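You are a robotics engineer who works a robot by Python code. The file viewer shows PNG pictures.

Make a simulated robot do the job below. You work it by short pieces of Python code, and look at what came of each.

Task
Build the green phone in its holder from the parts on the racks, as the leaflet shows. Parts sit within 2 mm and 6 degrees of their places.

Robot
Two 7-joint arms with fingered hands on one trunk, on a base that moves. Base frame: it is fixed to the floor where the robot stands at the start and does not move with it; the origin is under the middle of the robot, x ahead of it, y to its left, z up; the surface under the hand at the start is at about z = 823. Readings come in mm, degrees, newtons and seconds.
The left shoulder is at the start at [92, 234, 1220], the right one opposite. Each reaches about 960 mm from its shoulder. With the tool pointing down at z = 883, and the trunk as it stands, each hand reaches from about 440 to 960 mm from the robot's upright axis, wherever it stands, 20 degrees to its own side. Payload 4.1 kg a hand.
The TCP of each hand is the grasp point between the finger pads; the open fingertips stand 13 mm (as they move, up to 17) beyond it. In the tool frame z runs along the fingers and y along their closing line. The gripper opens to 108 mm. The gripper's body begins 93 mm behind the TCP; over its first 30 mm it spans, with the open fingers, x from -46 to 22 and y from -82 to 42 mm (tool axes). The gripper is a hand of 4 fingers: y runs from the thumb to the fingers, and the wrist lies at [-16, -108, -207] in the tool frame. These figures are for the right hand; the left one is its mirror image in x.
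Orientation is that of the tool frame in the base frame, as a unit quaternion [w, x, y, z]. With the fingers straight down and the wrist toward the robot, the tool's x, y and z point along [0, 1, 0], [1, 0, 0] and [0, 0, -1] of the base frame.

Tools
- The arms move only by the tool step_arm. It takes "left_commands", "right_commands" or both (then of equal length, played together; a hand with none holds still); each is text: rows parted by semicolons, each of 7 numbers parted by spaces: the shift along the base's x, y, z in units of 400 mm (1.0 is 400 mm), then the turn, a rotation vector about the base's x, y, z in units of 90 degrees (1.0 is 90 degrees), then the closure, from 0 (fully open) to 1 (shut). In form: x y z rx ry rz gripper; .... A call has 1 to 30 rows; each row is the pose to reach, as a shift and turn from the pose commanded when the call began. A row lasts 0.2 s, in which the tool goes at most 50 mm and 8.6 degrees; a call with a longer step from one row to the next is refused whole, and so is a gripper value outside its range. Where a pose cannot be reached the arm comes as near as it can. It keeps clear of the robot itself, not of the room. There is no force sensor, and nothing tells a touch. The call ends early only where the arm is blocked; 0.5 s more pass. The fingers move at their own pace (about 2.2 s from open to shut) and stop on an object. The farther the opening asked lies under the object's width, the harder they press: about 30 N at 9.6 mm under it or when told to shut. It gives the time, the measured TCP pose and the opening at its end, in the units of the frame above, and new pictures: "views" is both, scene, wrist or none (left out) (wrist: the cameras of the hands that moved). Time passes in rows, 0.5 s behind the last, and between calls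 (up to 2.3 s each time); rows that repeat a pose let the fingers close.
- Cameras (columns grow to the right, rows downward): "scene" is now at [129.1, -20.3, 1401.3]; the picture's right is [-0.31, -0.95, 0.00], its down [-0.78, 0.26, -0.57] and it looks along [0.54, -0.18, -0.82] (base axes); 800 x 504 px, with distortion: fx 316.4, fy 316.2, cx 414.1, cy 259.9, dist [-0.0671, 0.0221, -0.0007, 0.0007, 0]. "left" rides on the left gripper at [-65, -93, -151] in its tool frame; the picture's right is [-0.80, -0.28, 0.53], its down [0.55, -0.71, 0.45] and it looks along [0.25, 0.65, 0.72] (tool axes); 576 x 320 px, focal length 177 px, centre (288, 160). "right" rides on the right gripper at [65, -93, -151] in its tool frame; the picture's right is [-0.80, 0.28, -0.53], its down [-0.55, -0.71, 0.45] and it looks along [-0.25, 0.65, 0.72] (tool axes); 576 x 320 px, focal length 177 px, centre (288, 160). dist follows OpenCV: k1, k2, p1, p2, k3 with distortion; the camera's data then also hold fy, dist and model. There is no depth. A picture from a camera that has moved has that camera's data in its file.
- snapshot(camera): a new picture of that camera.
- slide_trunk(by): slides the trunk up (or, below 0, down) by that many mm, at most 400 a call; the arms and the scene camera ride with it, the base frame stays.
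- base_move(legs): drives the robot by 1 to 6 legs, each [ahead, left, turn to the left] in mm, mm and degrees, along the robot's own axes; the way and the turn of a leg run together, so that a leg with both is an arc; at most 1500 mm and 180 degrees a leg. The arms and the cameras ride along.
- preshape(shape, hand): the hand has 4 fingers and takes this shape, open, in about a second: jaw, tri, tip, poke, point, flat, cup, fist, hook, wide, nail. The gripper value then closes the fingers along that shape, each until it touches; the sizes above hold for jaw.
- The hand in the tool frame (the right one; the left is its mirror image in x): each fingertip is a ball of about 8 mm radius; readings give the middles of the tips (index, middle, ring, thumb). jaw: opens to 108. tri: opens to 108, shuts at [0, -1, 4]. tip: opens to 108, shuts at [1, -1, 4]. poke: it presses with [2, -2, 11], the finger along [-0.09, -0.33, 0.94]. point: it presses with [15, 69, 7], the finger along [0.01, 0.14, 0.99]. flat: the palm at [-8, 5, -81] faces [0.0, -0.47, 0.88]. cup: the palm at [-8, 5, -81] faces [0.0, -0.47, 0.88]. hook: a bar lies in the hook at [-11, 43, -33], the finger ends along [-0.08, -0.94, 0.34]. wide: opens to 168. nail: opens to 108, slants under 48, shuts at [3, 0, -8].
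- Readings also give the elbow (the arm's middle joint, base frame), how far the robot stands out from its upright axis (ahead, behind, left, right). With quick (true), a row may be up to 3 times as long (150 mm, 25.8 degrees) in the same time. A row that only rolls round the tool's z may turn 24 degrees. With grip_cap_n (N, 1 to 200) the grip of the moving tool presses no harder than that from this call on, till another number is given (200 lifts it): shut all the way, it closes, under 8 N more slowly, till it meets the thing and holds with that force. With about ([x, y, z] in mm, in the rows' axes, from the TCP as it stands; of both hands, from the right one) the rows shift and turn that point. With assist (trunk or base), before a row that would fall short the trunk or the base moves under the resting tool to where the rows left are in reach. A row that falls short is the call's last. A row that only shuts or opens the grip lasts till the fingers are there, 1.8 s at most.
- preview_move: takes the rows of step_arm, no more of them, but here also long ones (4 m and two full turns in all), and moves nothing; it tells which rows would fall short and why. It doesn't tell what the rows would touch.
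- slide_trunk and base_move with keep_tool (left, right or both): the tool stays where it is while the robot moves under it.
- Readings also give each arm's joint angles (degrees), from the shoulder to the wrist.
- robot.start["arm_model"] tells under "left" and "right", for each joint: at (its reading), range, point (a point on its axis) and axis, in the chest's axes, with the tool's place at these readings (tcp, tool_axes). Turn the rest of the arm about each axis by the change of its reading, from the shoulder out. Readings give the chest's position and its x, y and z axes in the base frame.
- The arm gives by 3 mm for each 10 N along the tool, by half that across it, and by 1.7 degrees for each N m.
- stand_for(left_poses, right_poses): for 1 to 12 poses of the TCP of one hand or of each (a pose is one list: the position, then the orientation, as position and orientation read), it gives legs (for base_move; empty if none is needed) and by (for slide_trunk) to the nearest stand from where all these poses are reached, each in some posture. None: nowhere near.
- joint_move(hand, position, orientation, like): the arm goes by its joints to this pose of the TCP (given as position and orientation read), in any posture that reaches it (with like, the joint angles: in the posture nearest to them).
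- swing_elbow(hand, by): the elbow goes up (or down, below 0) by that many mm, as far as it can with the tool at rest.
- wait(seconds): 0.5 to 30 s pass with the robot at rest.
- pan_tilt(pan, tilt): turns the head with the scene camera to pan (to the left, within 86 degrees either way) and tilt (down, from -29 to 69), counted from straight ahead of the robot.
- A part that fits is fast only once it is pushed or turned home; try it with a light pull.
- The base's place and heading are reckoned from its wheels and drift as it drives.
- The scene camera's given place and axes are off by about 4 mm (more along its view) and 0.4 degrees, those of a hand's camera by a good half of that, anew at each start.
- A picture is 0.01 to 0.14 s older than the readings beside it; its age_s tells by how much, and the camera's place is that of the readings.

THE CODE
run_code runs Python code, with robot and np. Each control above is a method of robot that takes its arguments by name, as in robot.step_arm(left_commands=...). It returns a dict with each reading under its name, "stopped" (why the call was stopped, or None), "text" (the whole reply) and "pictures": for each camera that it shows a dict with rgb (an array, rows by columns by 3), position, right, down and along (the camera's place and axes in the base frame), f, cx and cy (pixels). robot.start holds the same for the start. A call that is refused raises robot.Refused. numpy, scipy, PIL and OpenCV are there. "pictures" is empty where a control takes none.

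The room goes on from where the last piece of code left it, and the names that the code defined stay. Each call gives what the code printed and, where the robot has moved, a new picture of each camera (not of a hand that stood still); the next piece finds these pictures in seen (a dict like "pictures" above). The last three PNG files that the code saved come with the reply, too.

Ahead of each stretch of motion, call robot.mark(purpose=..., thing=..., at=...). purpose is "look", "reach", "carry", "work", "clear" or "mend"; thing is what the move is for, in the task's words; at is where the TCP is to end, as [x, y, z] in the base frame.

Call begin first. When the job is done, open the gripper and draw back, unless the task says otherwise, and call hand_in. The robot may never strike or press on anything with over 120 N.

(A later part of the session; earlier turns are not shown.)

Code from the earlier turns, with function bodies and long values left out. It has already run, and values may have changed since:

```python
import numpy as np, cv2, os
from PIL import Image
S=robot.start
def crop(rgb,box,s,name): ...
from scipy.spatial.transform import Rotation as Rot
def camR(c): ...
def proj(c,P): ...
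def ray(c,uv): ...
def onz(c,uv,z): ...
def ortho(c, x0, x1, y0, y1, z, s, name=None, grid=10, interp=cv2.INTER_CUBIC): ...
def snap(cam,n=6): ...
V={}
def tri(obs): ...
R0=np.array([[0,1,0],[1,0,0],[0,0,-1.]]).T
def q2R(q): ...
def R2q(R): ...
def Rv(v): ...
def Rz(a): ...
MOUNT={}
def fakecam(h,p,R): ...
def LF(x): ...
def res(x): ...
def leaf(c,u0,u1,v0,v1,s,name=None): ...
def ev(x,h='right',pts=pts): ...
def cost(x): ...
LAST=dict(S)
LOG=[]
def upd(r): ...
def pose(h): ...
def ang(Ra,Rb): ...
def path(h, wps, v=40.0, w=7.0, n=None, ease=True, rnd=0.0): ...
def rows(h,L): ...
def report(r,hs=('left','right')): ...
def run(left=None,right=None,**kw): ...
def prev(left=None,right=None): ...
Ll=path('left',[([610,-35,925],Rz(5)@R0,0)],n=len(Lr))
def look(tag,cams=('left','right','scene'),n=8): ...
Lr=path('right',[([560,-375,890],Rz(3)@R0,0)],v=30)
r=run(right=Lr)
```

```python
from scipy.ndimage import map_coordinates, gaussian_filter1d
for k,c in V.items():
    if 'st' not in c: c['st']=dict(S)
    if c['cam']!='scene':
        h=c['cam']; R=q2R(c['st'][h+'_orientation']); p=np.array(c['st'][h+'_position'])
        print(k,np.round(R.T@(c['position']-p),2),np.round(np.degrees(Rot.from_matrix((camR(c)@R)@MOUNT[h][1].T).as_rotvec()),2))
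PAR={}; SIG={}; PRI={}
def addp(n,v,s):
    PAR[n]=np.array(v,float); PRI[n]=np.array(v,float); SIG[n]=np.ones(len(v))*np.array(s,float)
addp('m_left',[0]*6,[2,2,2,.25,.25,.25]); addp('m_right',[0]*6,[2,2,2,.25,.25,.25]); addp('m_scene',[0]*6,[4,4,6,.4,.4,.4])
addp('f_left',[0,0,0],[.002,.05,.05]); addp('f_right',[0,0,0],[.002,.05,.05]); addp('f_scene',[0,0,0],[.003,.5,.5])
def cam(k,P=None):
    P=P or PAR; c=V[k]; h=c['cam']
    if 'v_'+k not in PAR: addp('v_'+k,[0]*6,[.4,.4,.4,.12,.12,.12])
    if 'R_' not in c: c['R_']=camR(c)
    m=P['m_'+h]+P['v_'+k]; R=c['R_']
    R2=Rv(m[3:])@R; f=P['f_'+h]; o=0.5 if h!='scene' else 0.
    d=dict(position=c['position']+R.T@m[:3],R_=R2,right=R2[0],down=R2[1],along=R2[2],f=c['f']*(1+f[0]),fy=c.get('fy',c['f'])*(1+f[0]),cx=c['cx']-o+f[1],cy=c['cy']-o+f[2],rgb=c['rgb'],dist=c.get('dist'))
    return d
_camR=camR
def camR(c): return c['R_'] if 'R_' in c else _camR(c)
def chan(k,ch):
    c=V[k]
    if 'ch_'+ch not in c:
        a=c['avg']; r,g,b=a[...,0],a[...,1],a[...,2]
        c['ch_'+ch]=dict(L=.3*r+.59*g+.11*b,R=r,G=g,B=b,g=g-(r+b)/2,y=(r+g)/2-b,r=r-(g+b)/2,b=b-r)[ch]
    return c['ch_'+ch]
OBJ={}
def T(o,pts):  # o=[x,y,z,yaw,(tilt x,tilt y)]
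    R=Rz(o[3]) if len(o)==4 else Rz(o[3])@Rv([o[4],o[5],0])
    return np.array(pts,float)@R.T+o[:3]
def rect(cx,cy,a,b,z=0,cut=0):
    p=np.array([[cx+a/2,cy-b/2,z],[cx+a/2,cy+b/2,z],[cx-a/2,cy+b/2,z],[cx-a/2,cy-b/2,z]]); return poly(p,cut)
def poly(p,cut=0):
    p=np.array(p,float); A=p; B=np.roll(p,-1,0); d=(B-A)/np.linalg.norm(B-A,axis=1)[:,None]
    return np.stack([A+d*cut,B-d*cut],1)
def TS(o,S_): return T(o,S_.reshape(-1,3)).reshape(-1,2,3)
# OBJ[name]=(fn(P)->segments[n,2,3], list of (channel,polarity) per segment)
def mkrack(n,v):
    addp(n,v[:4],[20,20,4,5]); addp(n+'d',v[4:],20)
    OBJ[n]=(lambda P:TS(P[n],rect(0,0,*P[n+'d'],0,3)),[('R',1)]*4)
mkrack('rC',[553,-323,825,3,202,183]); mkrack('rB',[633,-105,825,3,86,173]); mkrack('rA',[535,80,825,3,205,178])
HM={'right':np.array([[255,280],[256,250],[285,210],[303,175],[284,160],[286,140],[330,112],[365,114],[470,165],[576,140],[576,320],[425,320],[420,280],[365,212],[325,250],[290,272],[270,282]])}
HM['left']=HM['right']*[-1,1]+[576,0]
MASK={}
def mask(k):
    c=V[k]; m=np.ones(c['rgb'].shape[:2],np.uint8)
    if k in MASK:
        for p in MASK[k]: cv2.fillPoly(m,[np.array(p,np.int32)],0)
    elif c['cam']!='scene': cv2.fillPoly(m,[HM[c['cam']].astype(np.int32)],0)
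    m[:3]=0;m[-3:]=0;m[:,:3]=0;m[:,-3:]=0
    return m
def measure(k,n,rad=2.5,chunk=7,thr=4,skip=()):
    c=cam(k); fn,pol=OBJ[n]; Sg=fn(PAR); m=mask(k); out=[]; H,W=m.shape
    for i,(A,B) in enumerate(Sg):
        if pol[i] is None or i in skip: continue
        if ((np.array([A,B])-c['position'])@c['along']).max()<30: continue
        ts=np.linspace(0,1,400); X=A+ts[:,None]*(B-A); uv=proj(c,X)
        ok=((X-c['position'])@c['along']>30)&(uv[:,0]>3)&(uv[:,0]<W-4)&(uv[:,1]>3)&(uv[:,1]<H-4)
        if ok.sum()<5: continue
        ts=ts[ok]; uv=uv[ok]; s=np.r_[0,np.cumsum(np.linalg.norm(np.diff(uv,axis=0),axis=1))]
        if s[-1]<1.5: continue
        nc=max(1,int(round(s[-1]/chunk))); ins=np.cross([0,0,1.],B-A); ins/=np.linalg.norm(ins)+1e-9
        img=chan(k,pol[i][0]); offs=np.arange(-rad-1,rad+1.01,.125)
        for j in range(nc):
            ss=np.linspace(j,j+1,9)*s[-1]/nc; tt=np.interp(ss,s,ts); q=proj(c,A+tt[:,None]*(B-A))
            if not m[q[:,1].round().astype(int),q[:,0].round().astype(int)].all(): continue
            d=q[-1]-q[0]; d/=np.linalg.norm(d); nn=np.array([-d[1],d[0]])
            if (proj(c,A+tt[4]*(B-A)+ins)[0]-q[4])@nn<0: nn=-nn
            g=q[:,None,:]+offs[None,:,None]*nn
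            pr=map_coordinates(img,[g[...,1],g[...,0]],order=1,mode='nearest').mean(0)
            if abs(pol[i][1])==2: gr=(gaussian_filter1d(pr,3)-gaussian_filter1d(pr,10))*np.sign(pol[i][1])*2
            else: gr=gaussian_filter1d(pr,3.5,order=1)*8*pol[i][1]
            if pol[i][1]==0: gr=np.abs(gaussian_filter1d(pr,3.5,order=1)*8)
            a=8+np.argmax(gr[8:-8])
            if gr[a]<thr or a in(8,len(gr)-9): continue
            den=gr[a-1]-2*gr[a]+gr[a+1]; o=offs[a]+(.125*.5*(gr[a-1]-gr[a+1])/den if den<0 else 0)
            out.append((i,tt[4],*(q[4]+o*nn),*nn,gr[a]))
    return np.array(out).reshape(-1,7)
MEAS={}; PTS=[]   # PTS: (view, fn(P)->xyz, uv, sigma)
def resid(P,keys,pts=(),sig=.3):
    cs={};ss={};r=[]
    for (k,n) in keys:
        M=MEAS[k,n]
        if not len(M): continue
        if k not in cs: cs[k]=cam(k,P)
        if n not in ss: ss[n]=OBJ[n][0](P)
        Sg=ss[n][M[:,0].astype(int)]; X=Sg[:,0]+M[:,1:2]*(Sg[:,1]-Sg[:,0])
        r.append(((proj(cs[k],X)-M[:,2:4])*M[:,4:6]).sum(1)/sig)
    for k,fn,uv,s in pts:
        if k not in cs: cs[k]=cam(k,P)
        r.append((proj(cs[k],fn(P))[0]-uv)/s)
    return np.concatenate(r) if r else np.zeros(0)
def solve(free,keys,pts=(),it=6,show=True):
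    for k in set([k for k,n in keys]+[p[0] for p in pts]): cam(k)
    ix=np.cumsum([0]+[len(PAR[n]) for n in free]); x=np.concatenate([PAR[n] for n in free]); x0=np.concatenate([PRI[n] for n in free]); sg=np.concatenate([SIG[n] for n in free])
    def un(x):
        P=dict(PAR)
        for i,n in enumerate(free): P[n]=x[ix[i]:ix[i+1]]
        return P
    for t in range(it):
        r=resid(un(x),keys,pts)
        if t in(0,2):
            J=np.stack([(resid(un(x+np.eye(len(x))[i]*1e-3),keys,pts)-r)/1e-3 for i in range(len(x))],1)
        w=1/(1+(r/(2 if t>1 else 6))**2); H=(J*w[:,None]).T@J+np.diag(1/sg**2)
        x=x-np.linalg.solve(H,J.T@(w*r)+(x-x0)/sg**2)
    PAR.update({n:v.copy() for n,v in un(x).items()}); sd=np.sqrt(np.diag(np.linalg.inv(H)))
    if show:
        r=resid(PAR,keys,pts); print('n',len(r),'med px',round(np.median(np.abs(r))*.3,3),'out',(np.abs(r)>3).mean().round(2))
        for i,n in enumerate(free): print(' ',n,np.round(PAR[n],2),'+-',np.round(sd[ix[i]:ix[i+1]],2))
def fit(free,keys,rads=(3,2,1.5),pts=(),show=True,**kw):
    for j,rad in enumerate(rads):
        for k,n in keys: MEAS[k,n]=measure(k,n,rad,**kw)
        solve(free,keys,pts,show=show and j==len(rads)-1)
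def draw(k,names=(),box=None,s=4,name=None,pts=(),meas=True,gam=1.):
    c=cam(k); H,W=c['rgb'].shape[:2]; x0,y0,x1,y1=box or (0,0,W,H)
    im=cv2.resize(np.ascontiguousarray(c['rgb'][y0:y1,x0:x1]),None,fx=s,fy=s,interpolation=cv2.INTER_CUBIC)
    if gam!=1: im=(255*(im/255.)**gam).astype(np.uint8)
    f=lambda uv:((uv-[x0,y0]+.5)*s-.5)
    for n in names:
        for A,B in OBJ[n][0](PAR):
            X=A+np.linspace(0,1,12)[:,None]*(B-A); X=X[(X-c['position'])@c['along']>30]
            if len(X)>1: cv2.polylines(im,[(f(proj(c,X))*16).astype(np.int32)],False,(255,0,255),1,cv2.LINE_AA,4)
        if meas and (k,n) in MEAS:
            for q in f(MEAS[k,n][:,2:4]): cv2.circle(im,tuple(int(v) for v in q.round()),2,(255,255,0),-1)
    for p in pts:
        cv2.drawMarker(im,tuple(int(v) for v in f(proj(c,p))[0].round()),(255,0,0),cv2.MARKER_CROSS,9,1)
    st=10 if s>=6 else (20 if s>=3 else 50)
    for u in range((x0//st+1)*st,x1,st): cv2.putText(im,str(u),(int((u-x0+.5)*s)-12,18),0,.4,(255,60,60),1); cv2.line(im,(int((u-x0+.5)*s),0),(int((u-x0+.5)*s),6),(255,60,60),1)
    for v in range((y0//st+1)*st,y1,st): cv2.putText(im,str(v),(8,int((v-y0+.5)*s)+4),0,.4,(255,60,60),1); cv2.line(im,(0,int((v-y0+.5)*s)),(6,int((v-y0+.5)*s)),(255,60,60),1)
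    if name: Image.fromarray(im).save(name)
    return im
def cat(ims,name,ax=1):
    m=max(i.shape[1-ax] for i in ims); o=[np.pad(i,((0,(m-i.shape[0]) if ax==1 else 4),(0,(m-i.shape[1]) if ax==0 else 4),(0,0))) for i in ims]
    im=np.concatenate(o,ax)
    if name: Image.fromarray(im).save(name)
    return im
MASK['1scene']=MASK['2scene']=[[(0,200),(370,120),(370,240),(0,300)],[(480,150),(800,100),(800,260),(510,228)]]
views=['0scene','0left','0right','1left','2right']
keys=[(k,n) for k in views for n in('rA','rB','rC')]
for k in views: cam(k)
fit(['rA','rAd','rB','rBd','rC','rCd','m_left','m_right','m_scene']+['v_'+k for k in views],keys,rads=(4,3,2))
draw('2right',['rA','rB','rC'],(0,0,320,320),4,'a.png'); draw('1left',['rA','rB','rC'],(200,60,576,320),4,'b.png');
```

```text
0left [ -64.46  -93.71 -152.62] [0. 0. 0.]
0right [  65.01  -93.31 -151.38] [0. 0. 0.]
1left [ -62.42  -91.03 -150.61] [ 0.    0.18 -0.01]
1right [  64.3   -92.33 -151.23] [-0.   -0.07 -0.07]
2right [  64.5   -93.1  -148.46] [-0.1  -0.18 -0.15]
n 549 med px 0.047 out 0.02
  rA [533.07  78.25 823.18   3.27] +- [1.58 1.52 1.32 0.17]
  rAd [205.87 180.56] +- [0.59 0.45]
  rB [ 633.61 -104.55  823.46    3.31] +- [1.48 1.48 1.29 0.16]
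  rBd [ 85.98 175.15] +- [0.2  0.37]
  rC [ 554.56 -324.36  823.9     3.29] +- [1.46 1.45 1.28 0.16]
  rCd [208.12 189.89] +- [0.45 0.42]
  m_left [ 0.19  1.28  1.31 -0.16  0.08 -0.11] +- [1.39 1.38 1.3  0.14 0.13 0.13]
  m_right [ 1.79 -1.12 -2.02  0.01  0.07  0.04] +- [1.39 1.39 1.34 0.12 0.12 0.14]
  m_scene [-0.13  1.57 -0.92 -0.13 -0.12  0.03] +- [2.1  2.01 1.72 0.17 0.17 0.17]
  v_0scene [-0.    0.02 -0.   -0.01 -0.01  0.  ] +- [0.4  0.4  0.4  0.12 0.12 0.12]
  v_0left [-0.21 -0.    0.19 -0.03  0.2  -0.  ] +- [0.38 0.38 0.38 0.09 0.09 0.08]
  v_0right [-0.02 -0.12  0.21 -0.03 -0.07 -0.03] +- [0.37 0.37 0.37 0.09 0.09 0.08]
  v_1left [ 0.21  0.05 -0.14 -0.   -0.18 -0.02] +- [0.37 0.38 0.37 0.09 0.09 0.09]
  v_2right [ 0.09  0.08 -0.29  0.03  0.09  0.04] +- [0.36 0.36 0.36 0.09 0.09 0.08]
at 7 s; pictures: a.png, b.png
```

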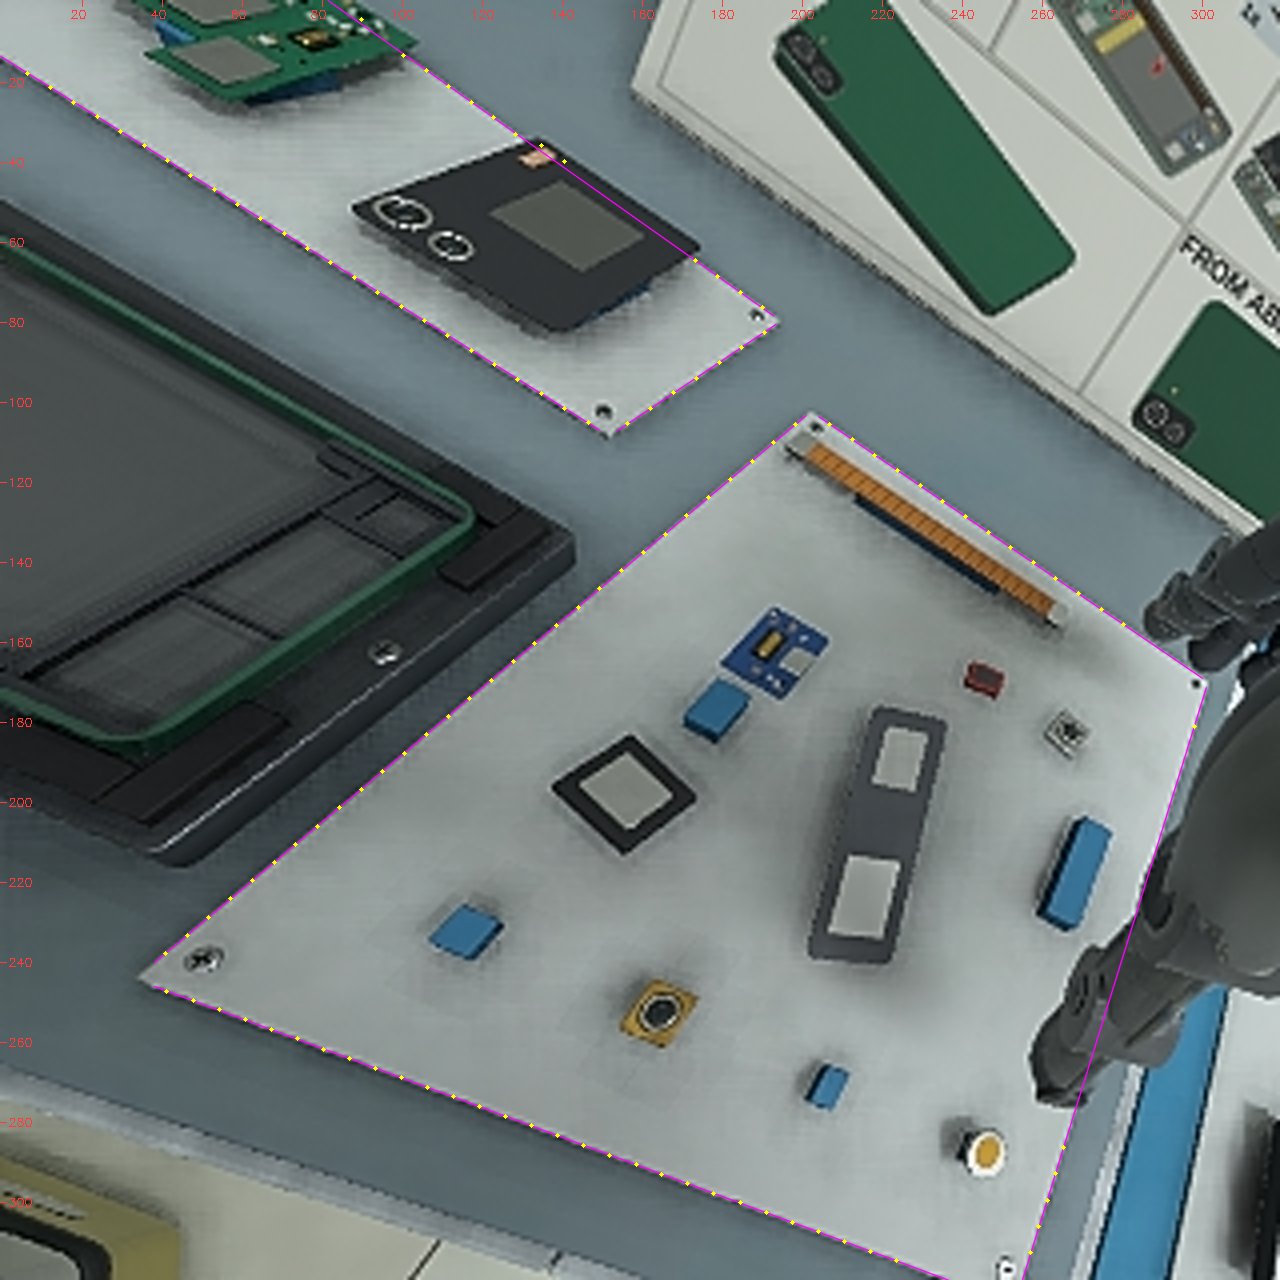

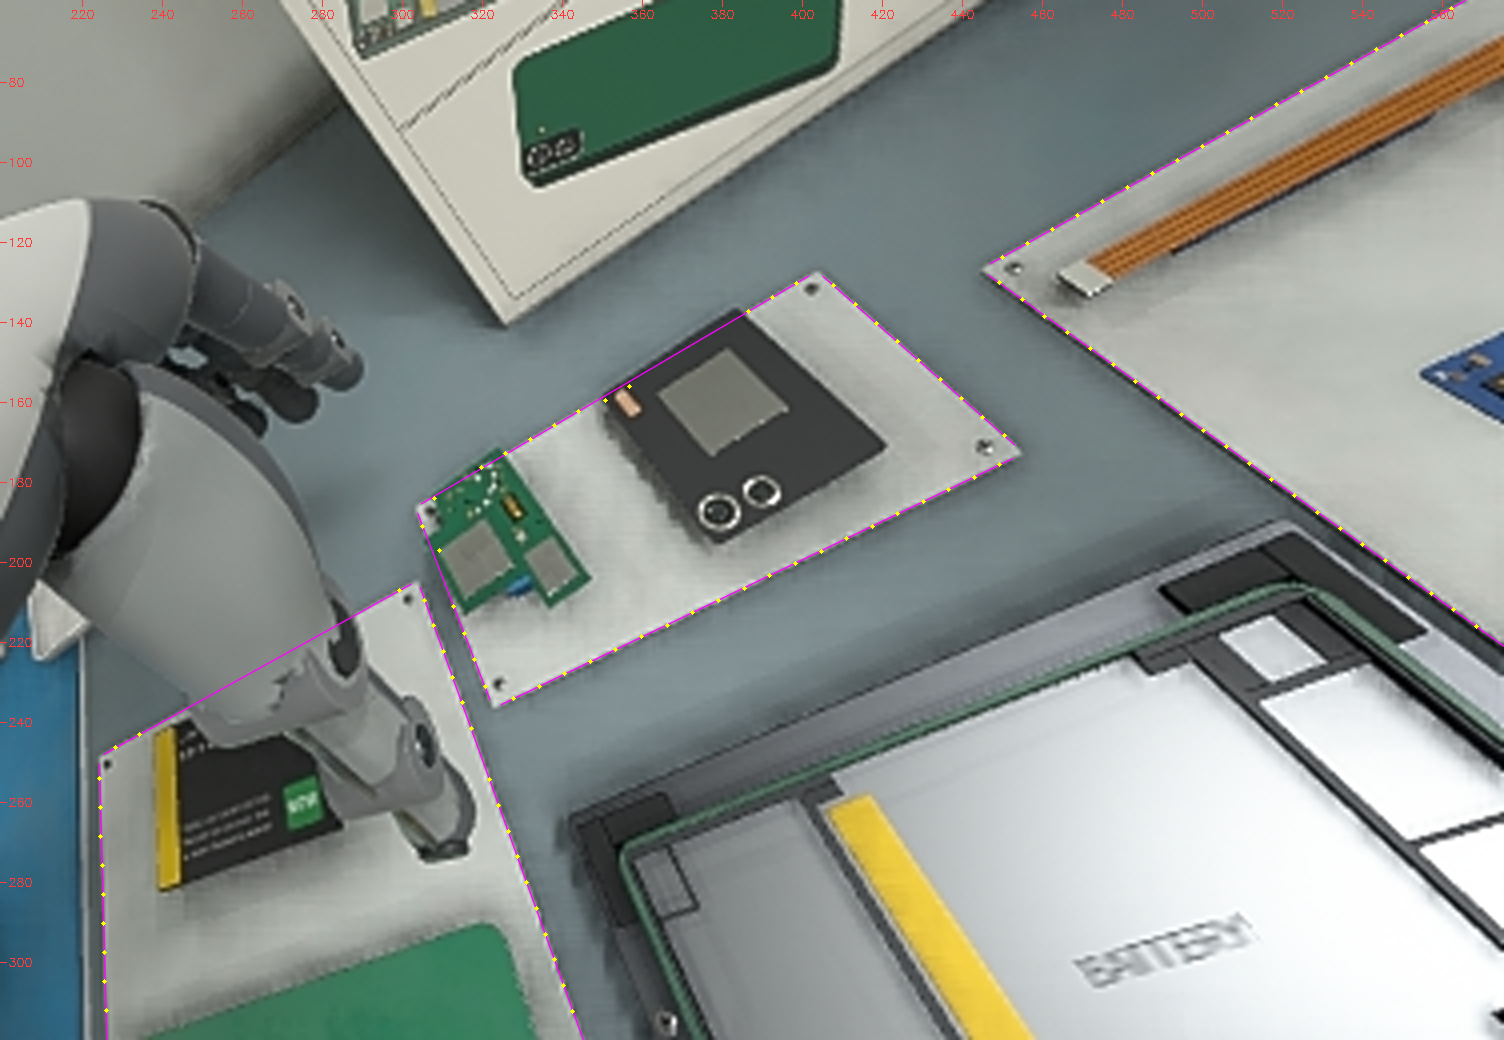

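```python
print(r['pictures'].keys())
for k in ['2right']: print(V[k]['position'], seen['right']['position'])
w=robot.wait(seconds=0.5); upd(w); report(w)
for h in['left','right']:
    c=robot.snapshot(camera=h)['pictures'][h]; p,R=pose(h); print(h,c['position'],np.round(R.T@(c['position']-p),2))
print(LOG[-1])
```

```text
dict_keys([])
[ 462.9 -317.  1040.5] [ 462.9 -317.  1040.5]
left p [607.1 -37.8 926.6] err [-2.9 -2.8  1.6] rot err [-0.39 -0.26 -0.06] open 107.6 tips [[-9.3, 59.9, 4.3], [10.2, 61.0, 4.3], [28.5, 62.3, 0.3], [7.3, -61.1, 2.0]] 
   q [65.7, 25.2, -71.2, 112.3, 32.5, -100.6, 95.9] elbow [446.6, 301.7, 1078.9]
right p [ 558.8 -375.5  891.7] err [-1.2 -0.5  1.7] rot err [0.16 0.17 0.08] open 107.5 tips [[9.6, 60.9, 4.0], [-10.7, 61.8, 4.0], [-28.4, 61.8, -0.5], [-7.5, -60.9, 1.4]] 
   q [22.0, 79.9, -41.8, 128.4, 37.9, -57.2, 61.3] elbow [171.9, -607.2, 1138.8]
t 7.2 chest [8.1, 1.0, 1201.2] base [-3.6, 2.1, -0.1]
left [ 520.4 -107.5 1076.3] [ -63.05  -91.8  -149.61]
right [ 462.9 -316.6 1040.6] [  64.4   -93.01 -148.46]
clock: 6.7
left_position: [607.1, -37.9, 926.6]
left_orientation: [0.004, 0.676, 0.737, -0.001]
left_opening: 107.6
left_shape: jaw
left_fingertips: [[-9.3, 59.9, 4.3], [10.7, 61.7, 4.4], [28.5, 62.3, 0.3], [7.3, -61.1, 2.0]]
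left_joint angles: [65.7, 25.2, -71.2, 112.3, 32.5, -100.6, 95.9]
left_elbow: [446.6, 301.7, 1078.9]
right_position: [558.9, -376.0, 891.6]
right_orientation: [-0.002, 0.688, 0.726, 0.0]
right_opening: 107.5
right_shape: jaw
right_fingertips: [[9.6, 60.9, 4.0], [-10.7, 61.8, 4.0], [-28.4, 61.8, -0.5], [-7.5, -60.9, 1.4]]
right_joint angles: [22.0, 80.0, -41.8, 128.3, 37.9, -57.1, 61.3]
right_elbow: [171.9, -607.2, 1138.8]
right joints allow a turn about the tool's z of: [110.0, -220.0]
trunk travel left (down, up): [-710.0, 230.0]
robot x, y, heading: [-3.6, 2.1, -0.1]
stands out: [688.0, 289.0, 362.0, 678.0]
chest position: [8.1, 0.9, 1201.2]
chest axes: [[1.0, 0.0004, -0.0072], [-0.0004, 1.0, -0.0012], [0.0072, 0.0012, 1.0]]
head pan, tilt: [-18.3, 55.0]
at 7 s; pictures: scene
```

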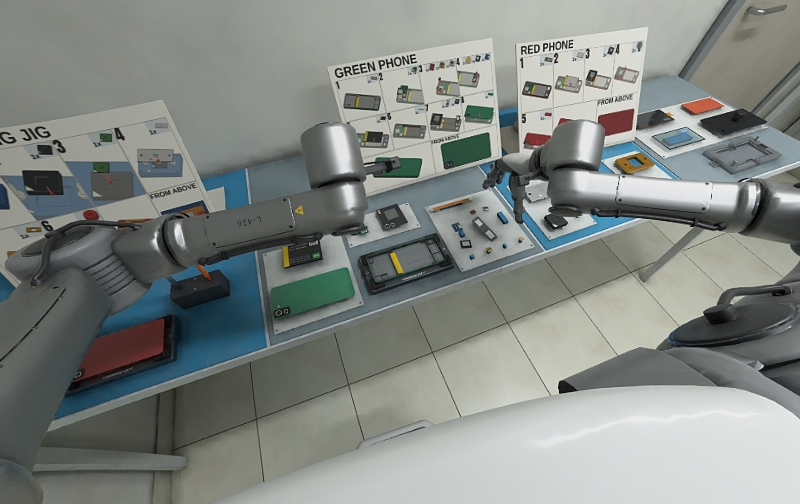

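```python
_measure=measure
VIS={}
def measure(k,n,rad=2.5,**kw):
    sk=set(kw.pop('skip',()))|set(SKIP.get((k,n),()))
    if n in VIS:
        Sg=OBJ[n][0](PAR); cp=cam(k)['position']
        for i,md in enumerate(VIS[n]):
            if md==0: continue
            A,B=Sg[i]; out=np.cross(B-A,[0,0,1.]); facing=out@(cp-A)>0
            if (md==1 and facing) or (md==-1 and not facing): sk.add(i)   # 1: only when side is hidden, -1: only when side shows
    return _measure(k,n,rad,skip=sk,**kw)
SKIP={}
def mkbox(n,o,d,pol,cut=1.,so=(10,10,8,10,3,3),sd=(5,5,1),extra=None):
    addp(n,list(o)+[0,0][:6-len(o)],so); addp(n+'d',d,sd)
    def fn(P):
        a,b,t=P[n+'d'][:3]; s=[rect(0,0,a,b,0,cut),rect(0,0,a,b,-t,cut)]
        if extra: s.append(extra[0](P))
        return TS(P[n],np.concatenate(s))
    OBJ[n]=(fn,[pol]*8+(extra[1] if extra else [])); VIS[n]=[1]*4+[-1]*4+[0]*(len(extra[1]) if extra else 0)
FL=(10,10,8,10,.05,.05)
mkbox('stripe',[505,-106,836,3.3],[59,11,0],('y',1),so=FL,sd=(5,5,.01))
addp('rim',[507,-129,842,3.3],[10,10,8,5]); addp('rimd',[74,163],5)
OBJ['rim']=(lambda P:TS(P['rim'],rect(0,0,*P['rimd'],0,8)),[('g',2)]*4)
mkbox('back',[496,80,835,2],[76,165,1],('g',1),cut=9,sd=(5,5,.5))
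mkbox('bat',[595,88,837,0],[60,85,4],('B',-1),cut=2)
addp('topx',[9,-2,30,28],5)
mkbox('top',[641,-135,835,6],[68,56,1],('L',-1),cut=2,sd=(5,5,.5),extra=(lambda P:rect(*P['topx'],0.1,2),[('L',1)]*4))
fit(['stripe','striped'],[(k,'stripe') for k in['0scene','0left','0right','1left']],rads=(5,3,2))
fit(['rim','rimd'],[(k,'rim') for k in views],rads=(5,3,2),thr=2)
fit(['back','backd'],[(k,'back') for k in['0scene','1left']],rads=(5,3,2))
fit(['bat','batd'],[(k,'bat') for k in['0scene','0left','0right','1left']],rads=(4,3,2))
fit(['top','topd','topx'],[(k,'top') for k in views],rads=(4,3,2))
N=['stripe','rim','back','bat','top']
draw('1left',N,(200,100,576,320),4,'a.png');draw('0scene',N,(260,190,470,330),6,'b.png');
```

```text
n 48 med px 0.055 out 0.0
  stripe [ 503.03 -106.8   837.67    3.16    0.      0.  ] +- [0.23 0.06 0.23 0.24 0.05 0.05]
  striped [55.95 10.69  0.  ] +- [0.45 0.11 0.01]
n 148 med px 0.097 out 0.0
  rim [ 504.17 -129.29  844.18    3.24] +- [0.05 0.06 0.09 0.04]
  rimd [ 71.87 160.14] +- [0.1  0.12]
n 41 med px 0.038 out 0.0
  back [ 4.8954e+02  7.6700e+01  8.3449e+02  1.6500e+00 -3.1000e-01  8.4000e-01] +- [0.72 0.37 1.32 0.17 0.43 1.98]
  backd [ 75.05 164.48   1.07] +- [1.49 0.61 0.47]
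n 62 med px 0.099 out 0.02
  bat [ 5.9461e+02  8.5920e+01  8.3592e+02 -8.2000e-01 -9.6000e-01 -4.0000e-01] +- [0.13 0.2  0.4  0.24 0.49 0.59]
  batd [57.83 86.24  3.3 ] +- [0.27 0.43 0.61]
n 135 med px 0.043 out 0.01
  top [ 6.4011e+02 -1.3468e+02  8.3393e+02  6.4400e+00 -2.0000e-02 -1.8000e-01] +- [0.1  0.09 0.14 0.18 0.29 0.3 ]
  topd [68.83 57.17  1.27] +- [0.24 0.18 0.3 ]
  topx [ 7.04 -2.06 30.35 28.33] +- [0.15 0.13 0.25 0.2 ]
at 7 s; pictures: a.png, b.png
```

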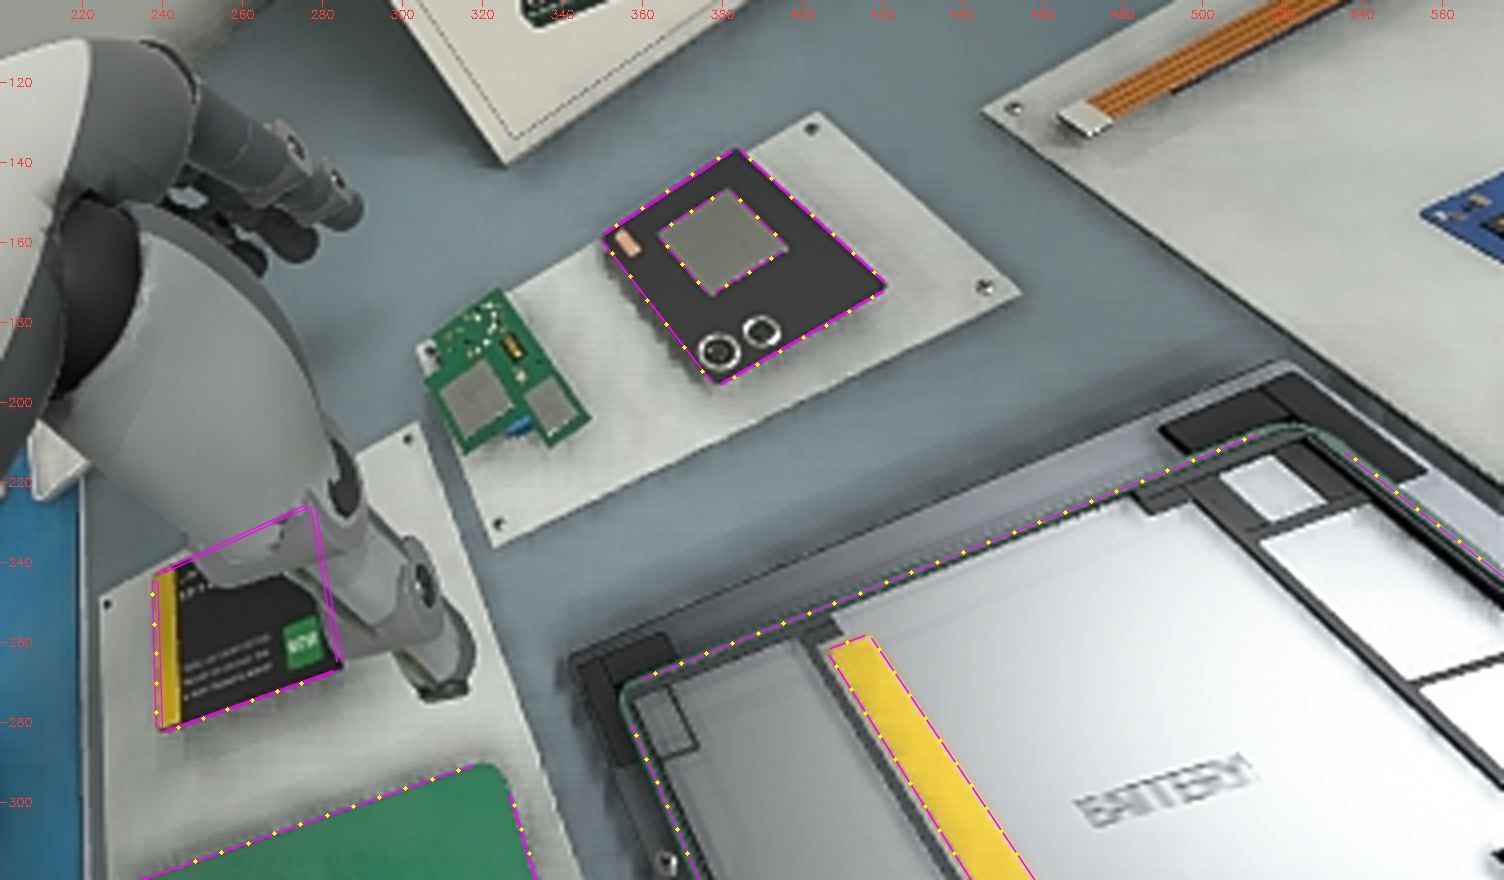

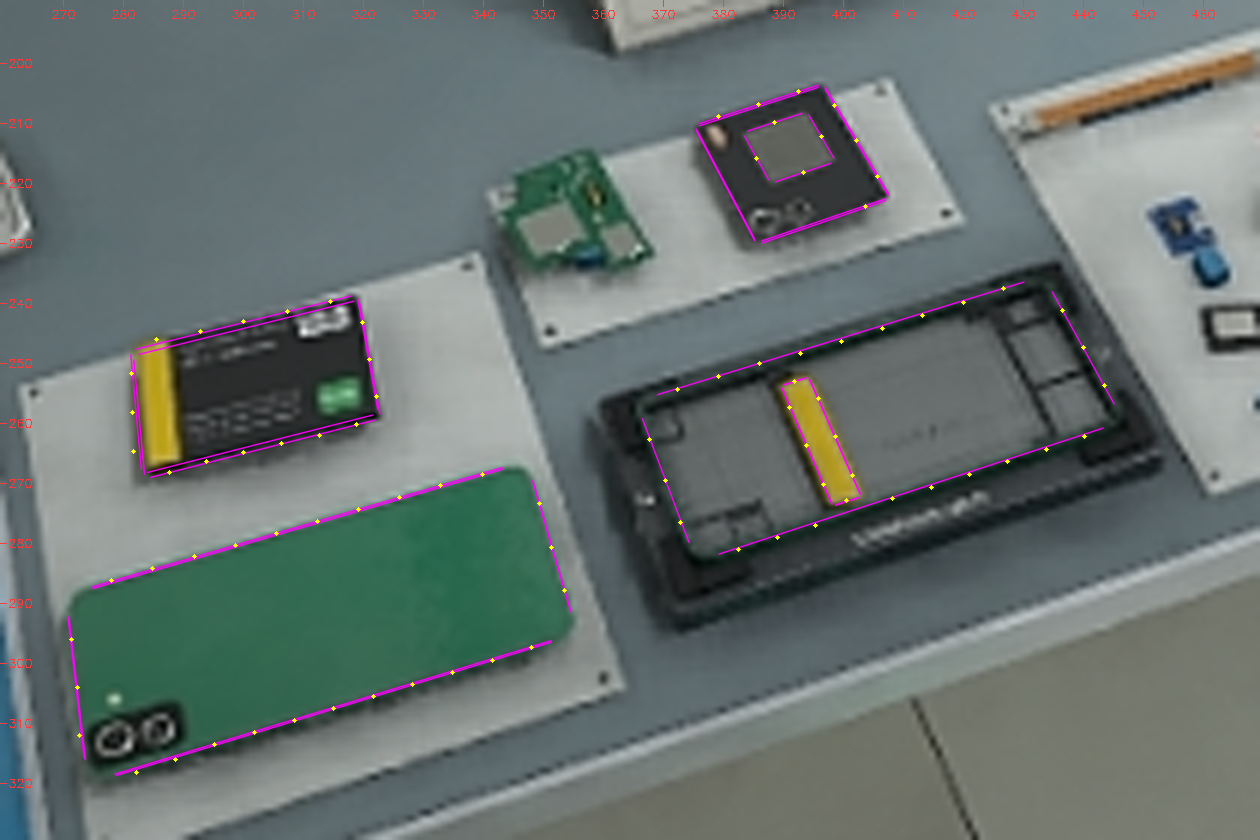

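```python
np.set_printoptions(suppress=True,linewidth=170)
addp('brd',[641,-44,833,10,0,0],[10,10,8,10,10,10]); addp('brdd',[64,47,16,11,16,28,1],[4,4,4,4,4,4,.3]); addp('brdx',[-3,9,22,22,-21,-14,18,13,1],[4]*8+[.7])
def brdfn(P):
    L,W,a,b,c_,d,t=P['brdd']; x=P['brdx']
    o=[[L/2,-W/2],[L/2,W/2-b],[L/2-a,W/2-b],[L/2-a,W/2],[-L/2+c_,W/2],[-L/2+c_,W/2-d],[-L/2,W/2-d],[-L/2,-W/2]]
    return TS(P['brd'],np.concatenate([poly([p+[0] for p in o],1.5),poly([p+[-t] for p in o],1.5),rect(*x[:4],x[8],1.5),rect(*x[4:8],x[8],1.5)]))
OBJ['brd']=(brdfn,[('R',-1)]*16+[('R',1)]*8); VIS['brd']=[1]*8+[-1]*8+[0]*8
fit(['brd','brdd','brdx'],[(k,'brd') for k in views],rads=(3,2.5,1.5),chunk=5)
cat([draw('1left',['brd'],(295,160,360,220),9),draw('0left',['brd'],(385,218,440,265),9)],'a.png')
def lortho(k,o,x0,x1,y0,y1,dz,s,name=None,grid=5,gam=1.,names=(),pts=()):
    c=cam(k); H=int((x1-x0)*s); W=int((y1-y0)*s)
    xs=x1-(np.arange(H)+.5)/s; ys=y1-(np.arange(W)+.5)/s
    X,Y=np.meshgrid(xs,ys,indexing='ij'); P=T(np.array(o,float),np.stack([X.ravel(),Y.ravel(),np.full(X.size,dz)],1))
    uv=proj(c,P).astype(np.float32); uv[(P-c['position'])@c['along']<5]=-99
    im=cv2.remap(V[k]['avg'],uv[:,0].reshape(H,W),uv[:,1].reshape(H,W),cv2.INTER_CUBIC)
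    im=(255*np.clip(im/255,0,1)**gam).astype(np.uint8)
    o=np.array(o,float); Ro=(T(o,np.eye(3))-o[:3]).T
    def topix(X):
        a=(np.atleast_2d(X)-o[:3])@Ro; cp=(c['position']-o[:3])@Ro; a=cp+(a-cp)*((dz-cp[2])/(a[:,2]-cp[2]))[:,None]
        return np.stack([(y1-a[:,1])*s-.5,(x1-a[:,0])*s-.5],1)
    for n in names:
        for sg in OBJ[n][0](PAR): cv2.polylines(im,[(topix(sg)*16).astype(np.int32)],False,(255,0,255),1,cv2.LINE_AA,4)
    for p in pts: cv2.drawMarker(im,tuple(int(v) for v in topix(p)[0].round()),(255,0,0),cv2.MARKER_CROSS,11,1)
    if grid:
        for x in np.arange(np.ceil(x0/grid)*grid,x1,grid):
            r=int((x1-x)*s); cv2.line(im,(0,r),(8,r),(255,0,0),1); cv2.line(im,(W-8,r),(W,r),(255,0,0),1); cv2.putText(im,str(int(x)),(9,r+4),0,0.4,(255,0,0),1)
        for y in np.arange(np.ceil(y0/grid)*grid,y1,grid):
            r=int((y1-y)*s); cv2.line(im,(r,0),(r,8),(255,0,0),1); cv2.line(im,(r,H-8),(r,H),(255,0,0),1); cv2.putText(im,str(int(y)),(r-10,20),0,0.4,(255,0,0),1)
    if name: Image.fromarray(im).save(name)
    return im
FO=np.array([PAR['rim'][0],PAR['rim'][1],837.7,3.25])
lortho('1left',FO,-42,42,-88,88,0,8.5,'b.png');
cat([lortho('0right',FO,-42,42,-88,88,0,5.5,gam=.6,grid=10),lortho('2right',FO,-42,42,-88,-30,0,5.5,gam=.6,grid=10)],'c.png');
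```

```text
n 160 med px 0.078 out 0.02
  brd [637.1  -42.97 833.53  10.4    0.49   0.01] +- [0.14 0.12 0.2  0.3  0.49 0.35]
  brdd [64.4  45.5  14.57  9.64 14.96 26.95  1.3 ] +- [0.35 0.22 0.39 0.5  0.26 0.3  0.23]
  brdx [ -2.34   7.94  22.27  22.06 -20.89 -13.58  17.16  12.57   1.76] +- [0.22 0.18 0.28 0.27 0.23 0.21 0.29 0.22 0.25]
at 7 s; pictures: a.png, b.png, c.png
```

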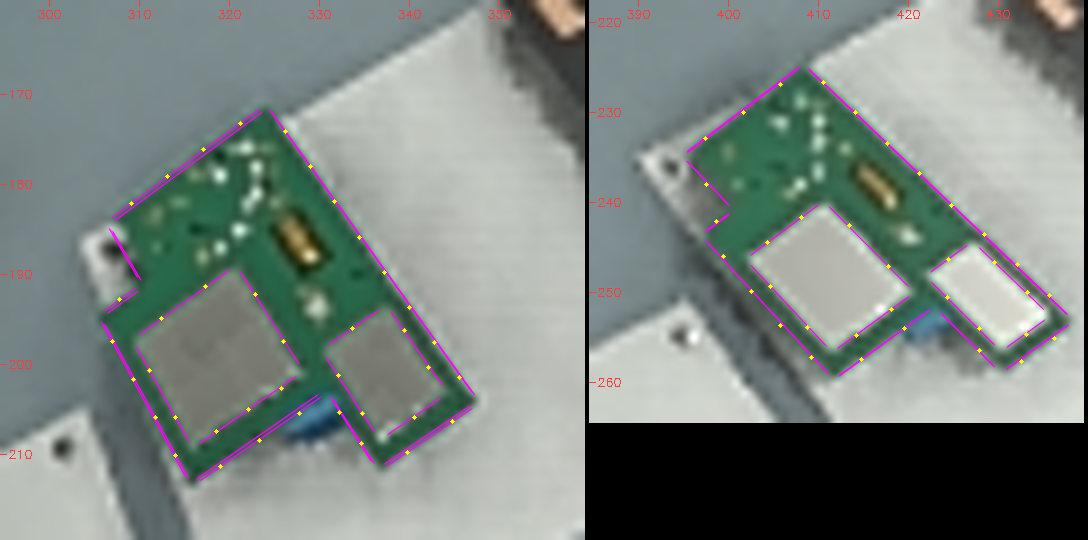

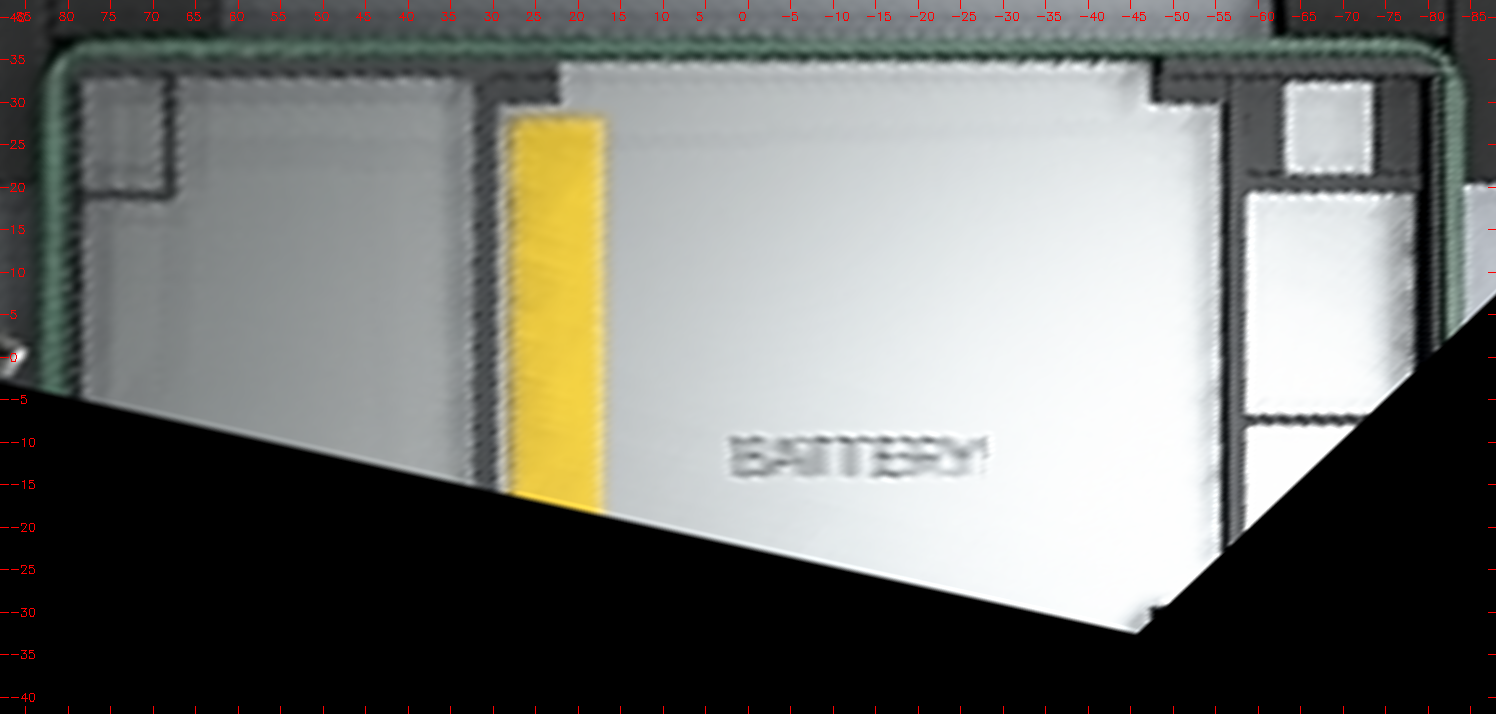

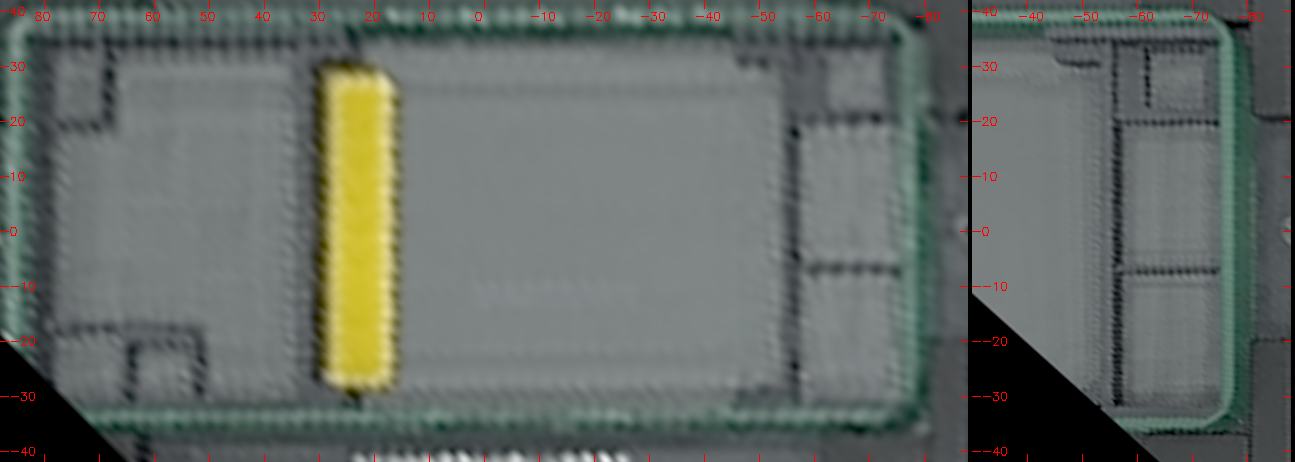

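```python
vs=['0scene','0right','2right']
mkbox('red',[600,-332,827,20],[9.5,12,3],('G',-1),cut=1,so=FL,sd=(1,1,.7))
mkbox('sil',[600,-367,828,-10],[12.5,12.5,4.5],('G',-1),cut=1,so=FL,sd=(1,1,.7))
mkbox('gold',[476,-312,837,2],[11,11,4.5],('B',-1),cut=1,so=FL,sd=(1,1,.7))
addp('spkx',[0,0,13,16],3)
mkbox('spk',[512,-274,828,-11],[19,23,3.5],('L',-1),cut=1.5,so=FL,sd=(2,2,.7),extra=(lambda P:rect(*P['spkx'],0.1,1.5),[('L',1)]*4))
mkbox('blu',[566,-276,825,2],[25,19,1],('R',-1),cut=1.5,so=FL,sd=(2,2,.3))
addp('brkx',[21,0,19,13,-19,0,21,15],3)
mkbox('brk',[535,-329,832,22,0,-6],[68,21,1],('L',-1),cut=2,so=(10,10,8,10,10,15),sd=(3,3,.3),extra=(lambda P:np.concatenate([rect(*P['brkx'][:4],0.1,1.5),rect(*P['brkx'][4:],0.1,1.5)]),[('L',1)]*8))
mkbox('flex',[632,-287,834,3],[9,99,.5],('r',1),cut=1,sd=(2,3,.2))
for n in['red','sil','gold','spk','blu','brk','flex']:
    fit([n,n+'d']+([n+'x'] if n+'x' in PAR else []),[(k,n) for k in vs+(['0left','1left'] if n=='flex' else [])],rads=(2.5,2,1.5),chunk=4)
N=['red','sil','gold','spk','blu','brk','flex']
draw('2right',N,(120,100,290,300),6,'a.png');draw('0scene',N,(420,190,535,275),10,'b.png');
```

```text
n 14 med px 0.051 out 0.0
  red [ 598.61 -331.98  827.36   16.37    0.      0.  ] +- [0.72 0.26 1.14 4.79 0.05 0.05]
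  redd [ 9.14 12.23  2.96] +- [0.5  0.45 0.62]
n 14 med px 0.187 out 0.0
  sil [ 599.2  -367.04  827.58  -18.34    0.     -0.  ] +- [0.8  0.39 1.24 5.17 0.05 0.05]
  sild [11.66 13.21  4.39] +- [0.57 0.45 0.63]
n 20 med px 0.11 out 0.0
  gold [ 474.79 -313.36  834.98    3.37    0.     -0.  ] +- [0.1  0.1  0.77 1.54 0.05 0.05]
  goldd [11.03 11.21  4.68] +- [0.18 0.2  0.63]
n 58 med px 0.032 out 0.0
  spk [ 511.35 -273.99  828.22  -11.78    0.     -0.  ] +- [0.14 0.12 0.49 0.57 0.05 0.05]
  spkd [19.68 23.53  3.55] +- [0.19 0.23 0.6 ]
  spkx [ 0.12  0.07 12.26 16.35] +- [0.13 0.16 0.2  0.23]
n 32 med px 0.063 out 0.0
  blu [ 565.97 -275.62  825.12    3.23   -0.      0.  ] +- [0.32 0.14 0.61 0.87 0.05 0.05]
  blud [25.02 19.86  0.99] +- [0.3  0.24 0.3 ]
n 118 med px 0.061 out 0.03
  brk [ 534.21 -331.34  833.35   21.19   -7.71  -11.99] +- [0.2  0.09 0.39 0.29 2.25 0.99]
  brkd [69.44 22.24  1.06] +- [0.27 0.15 0.29]
  brkx [ 20.7   -0.19  17.29  12.16 -18.08  -0.19  20.15  14.04] +- [0.19 0.16 0.33 0.25 0.19 0.13 0.24 0.2 ]
n 163 med px 0.048 out 0.0
  flex [ 634.02 -287.73  833.46    3.31    0.11    0.37] +- [0.08 0.2  0.18 0.16 0.31 1.81]
  flexd [ 8.98 98.82  0.48] +- [0.12 0.42 0.19]
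at 7 s; pictures: a.png, b.png
```

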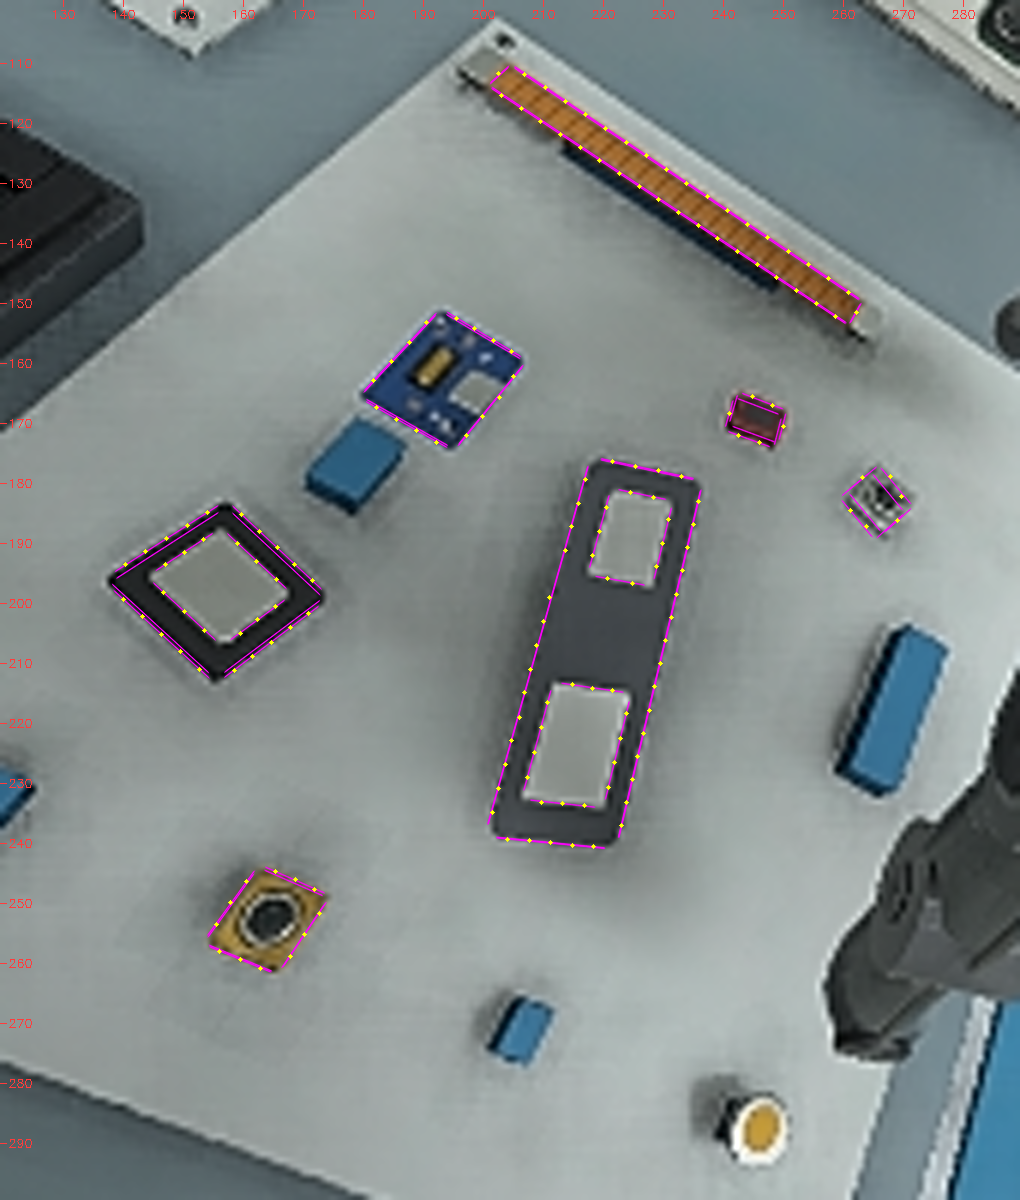

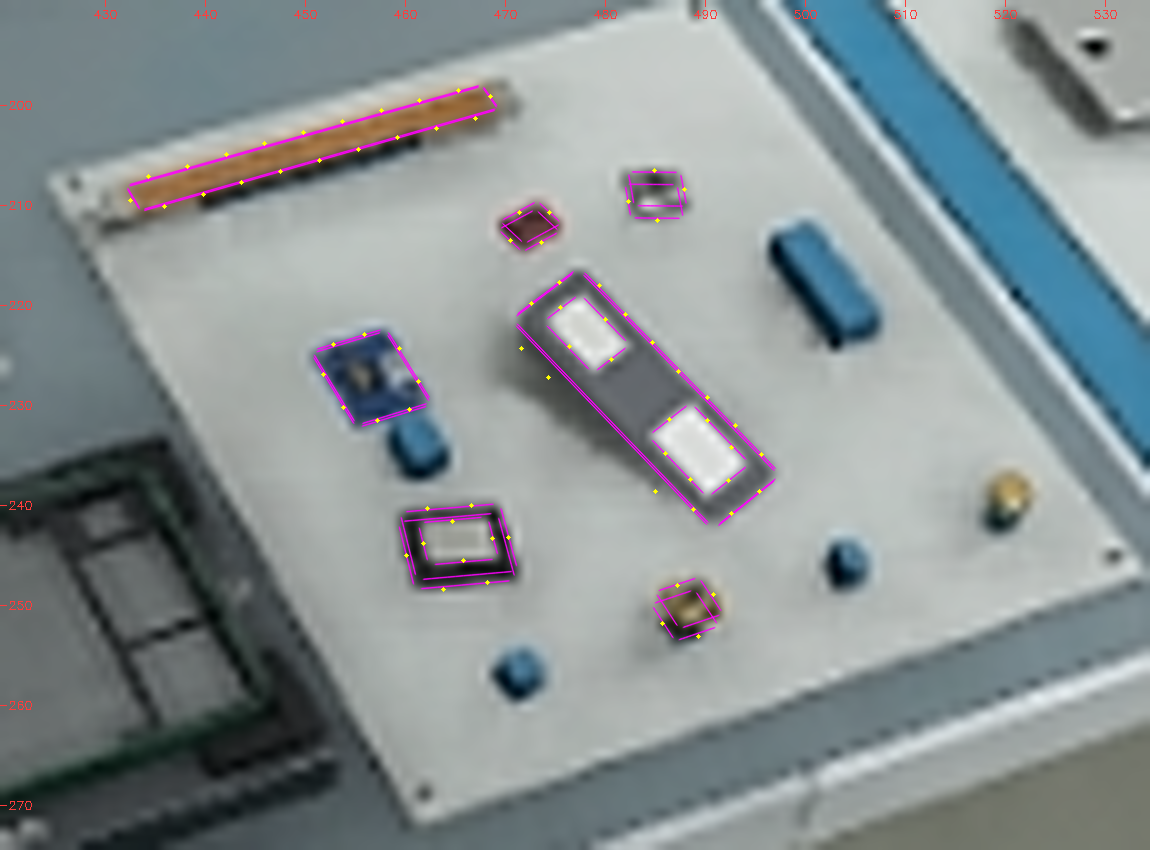

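```python
robot.mark(purpose='reach',thing='red part (step 3)',at=[598,-332,865])
r=robot.preshape(shape='nail',hand='right'); upd(r); report(r,['right'])
r=run(right=path('right',[([597,-332,865],Rz(16)@R0,1-20/108)],v=20,n=8))
look('3',('right','scene','left'))
cat([draw('3right',[],(220,130,350,250),8),],'a.png'); draw('3scene',[],(440,140,540,230),10,'b.png');
```

```text
right p [ 559.  -376.1  891.5] err [-1.  -1.1  1.5] rot err [0.16 0.   0.08] open 103.7 tips [[1.8, 56.9, 5.8], [-10.3, -4.1, -45.7], [-28.0, -8.5, -54.7], [-7.5, -60.9, 1.4]] 
   q [22.0, 79.9, -41.8, 128.4, 37.9, -57.2, 61.3] elbow [171.9, -607.2, 1138.8]
t 8.1 chest [8.0, 1.0, 1201.2] base [-3.6, 2.1, -0.1]
right p [ 594.1 -332.7  864.1] err [-2.9 -0.7 -0.9] rot err [-0.11  0.23  0.1 ] open 23.6 tips [[1.2, 18.0, -7.6], [-8.9, -3.5, -51.1], [-26.5, -8.3, -60.6], [0.4, -21.5, -8.9]] 
   q [29.3, 72.6, -47.4, 121.5, 42.5, -53.0, 46.3] elbow [215.5, -586.4, 1104.8]
t 10.2 chest [8.2, 1.0, 1201.2] base [-3.6, 2.1, -0.1]
at 10 s; pictures: scene, right, a.png, b.png
```

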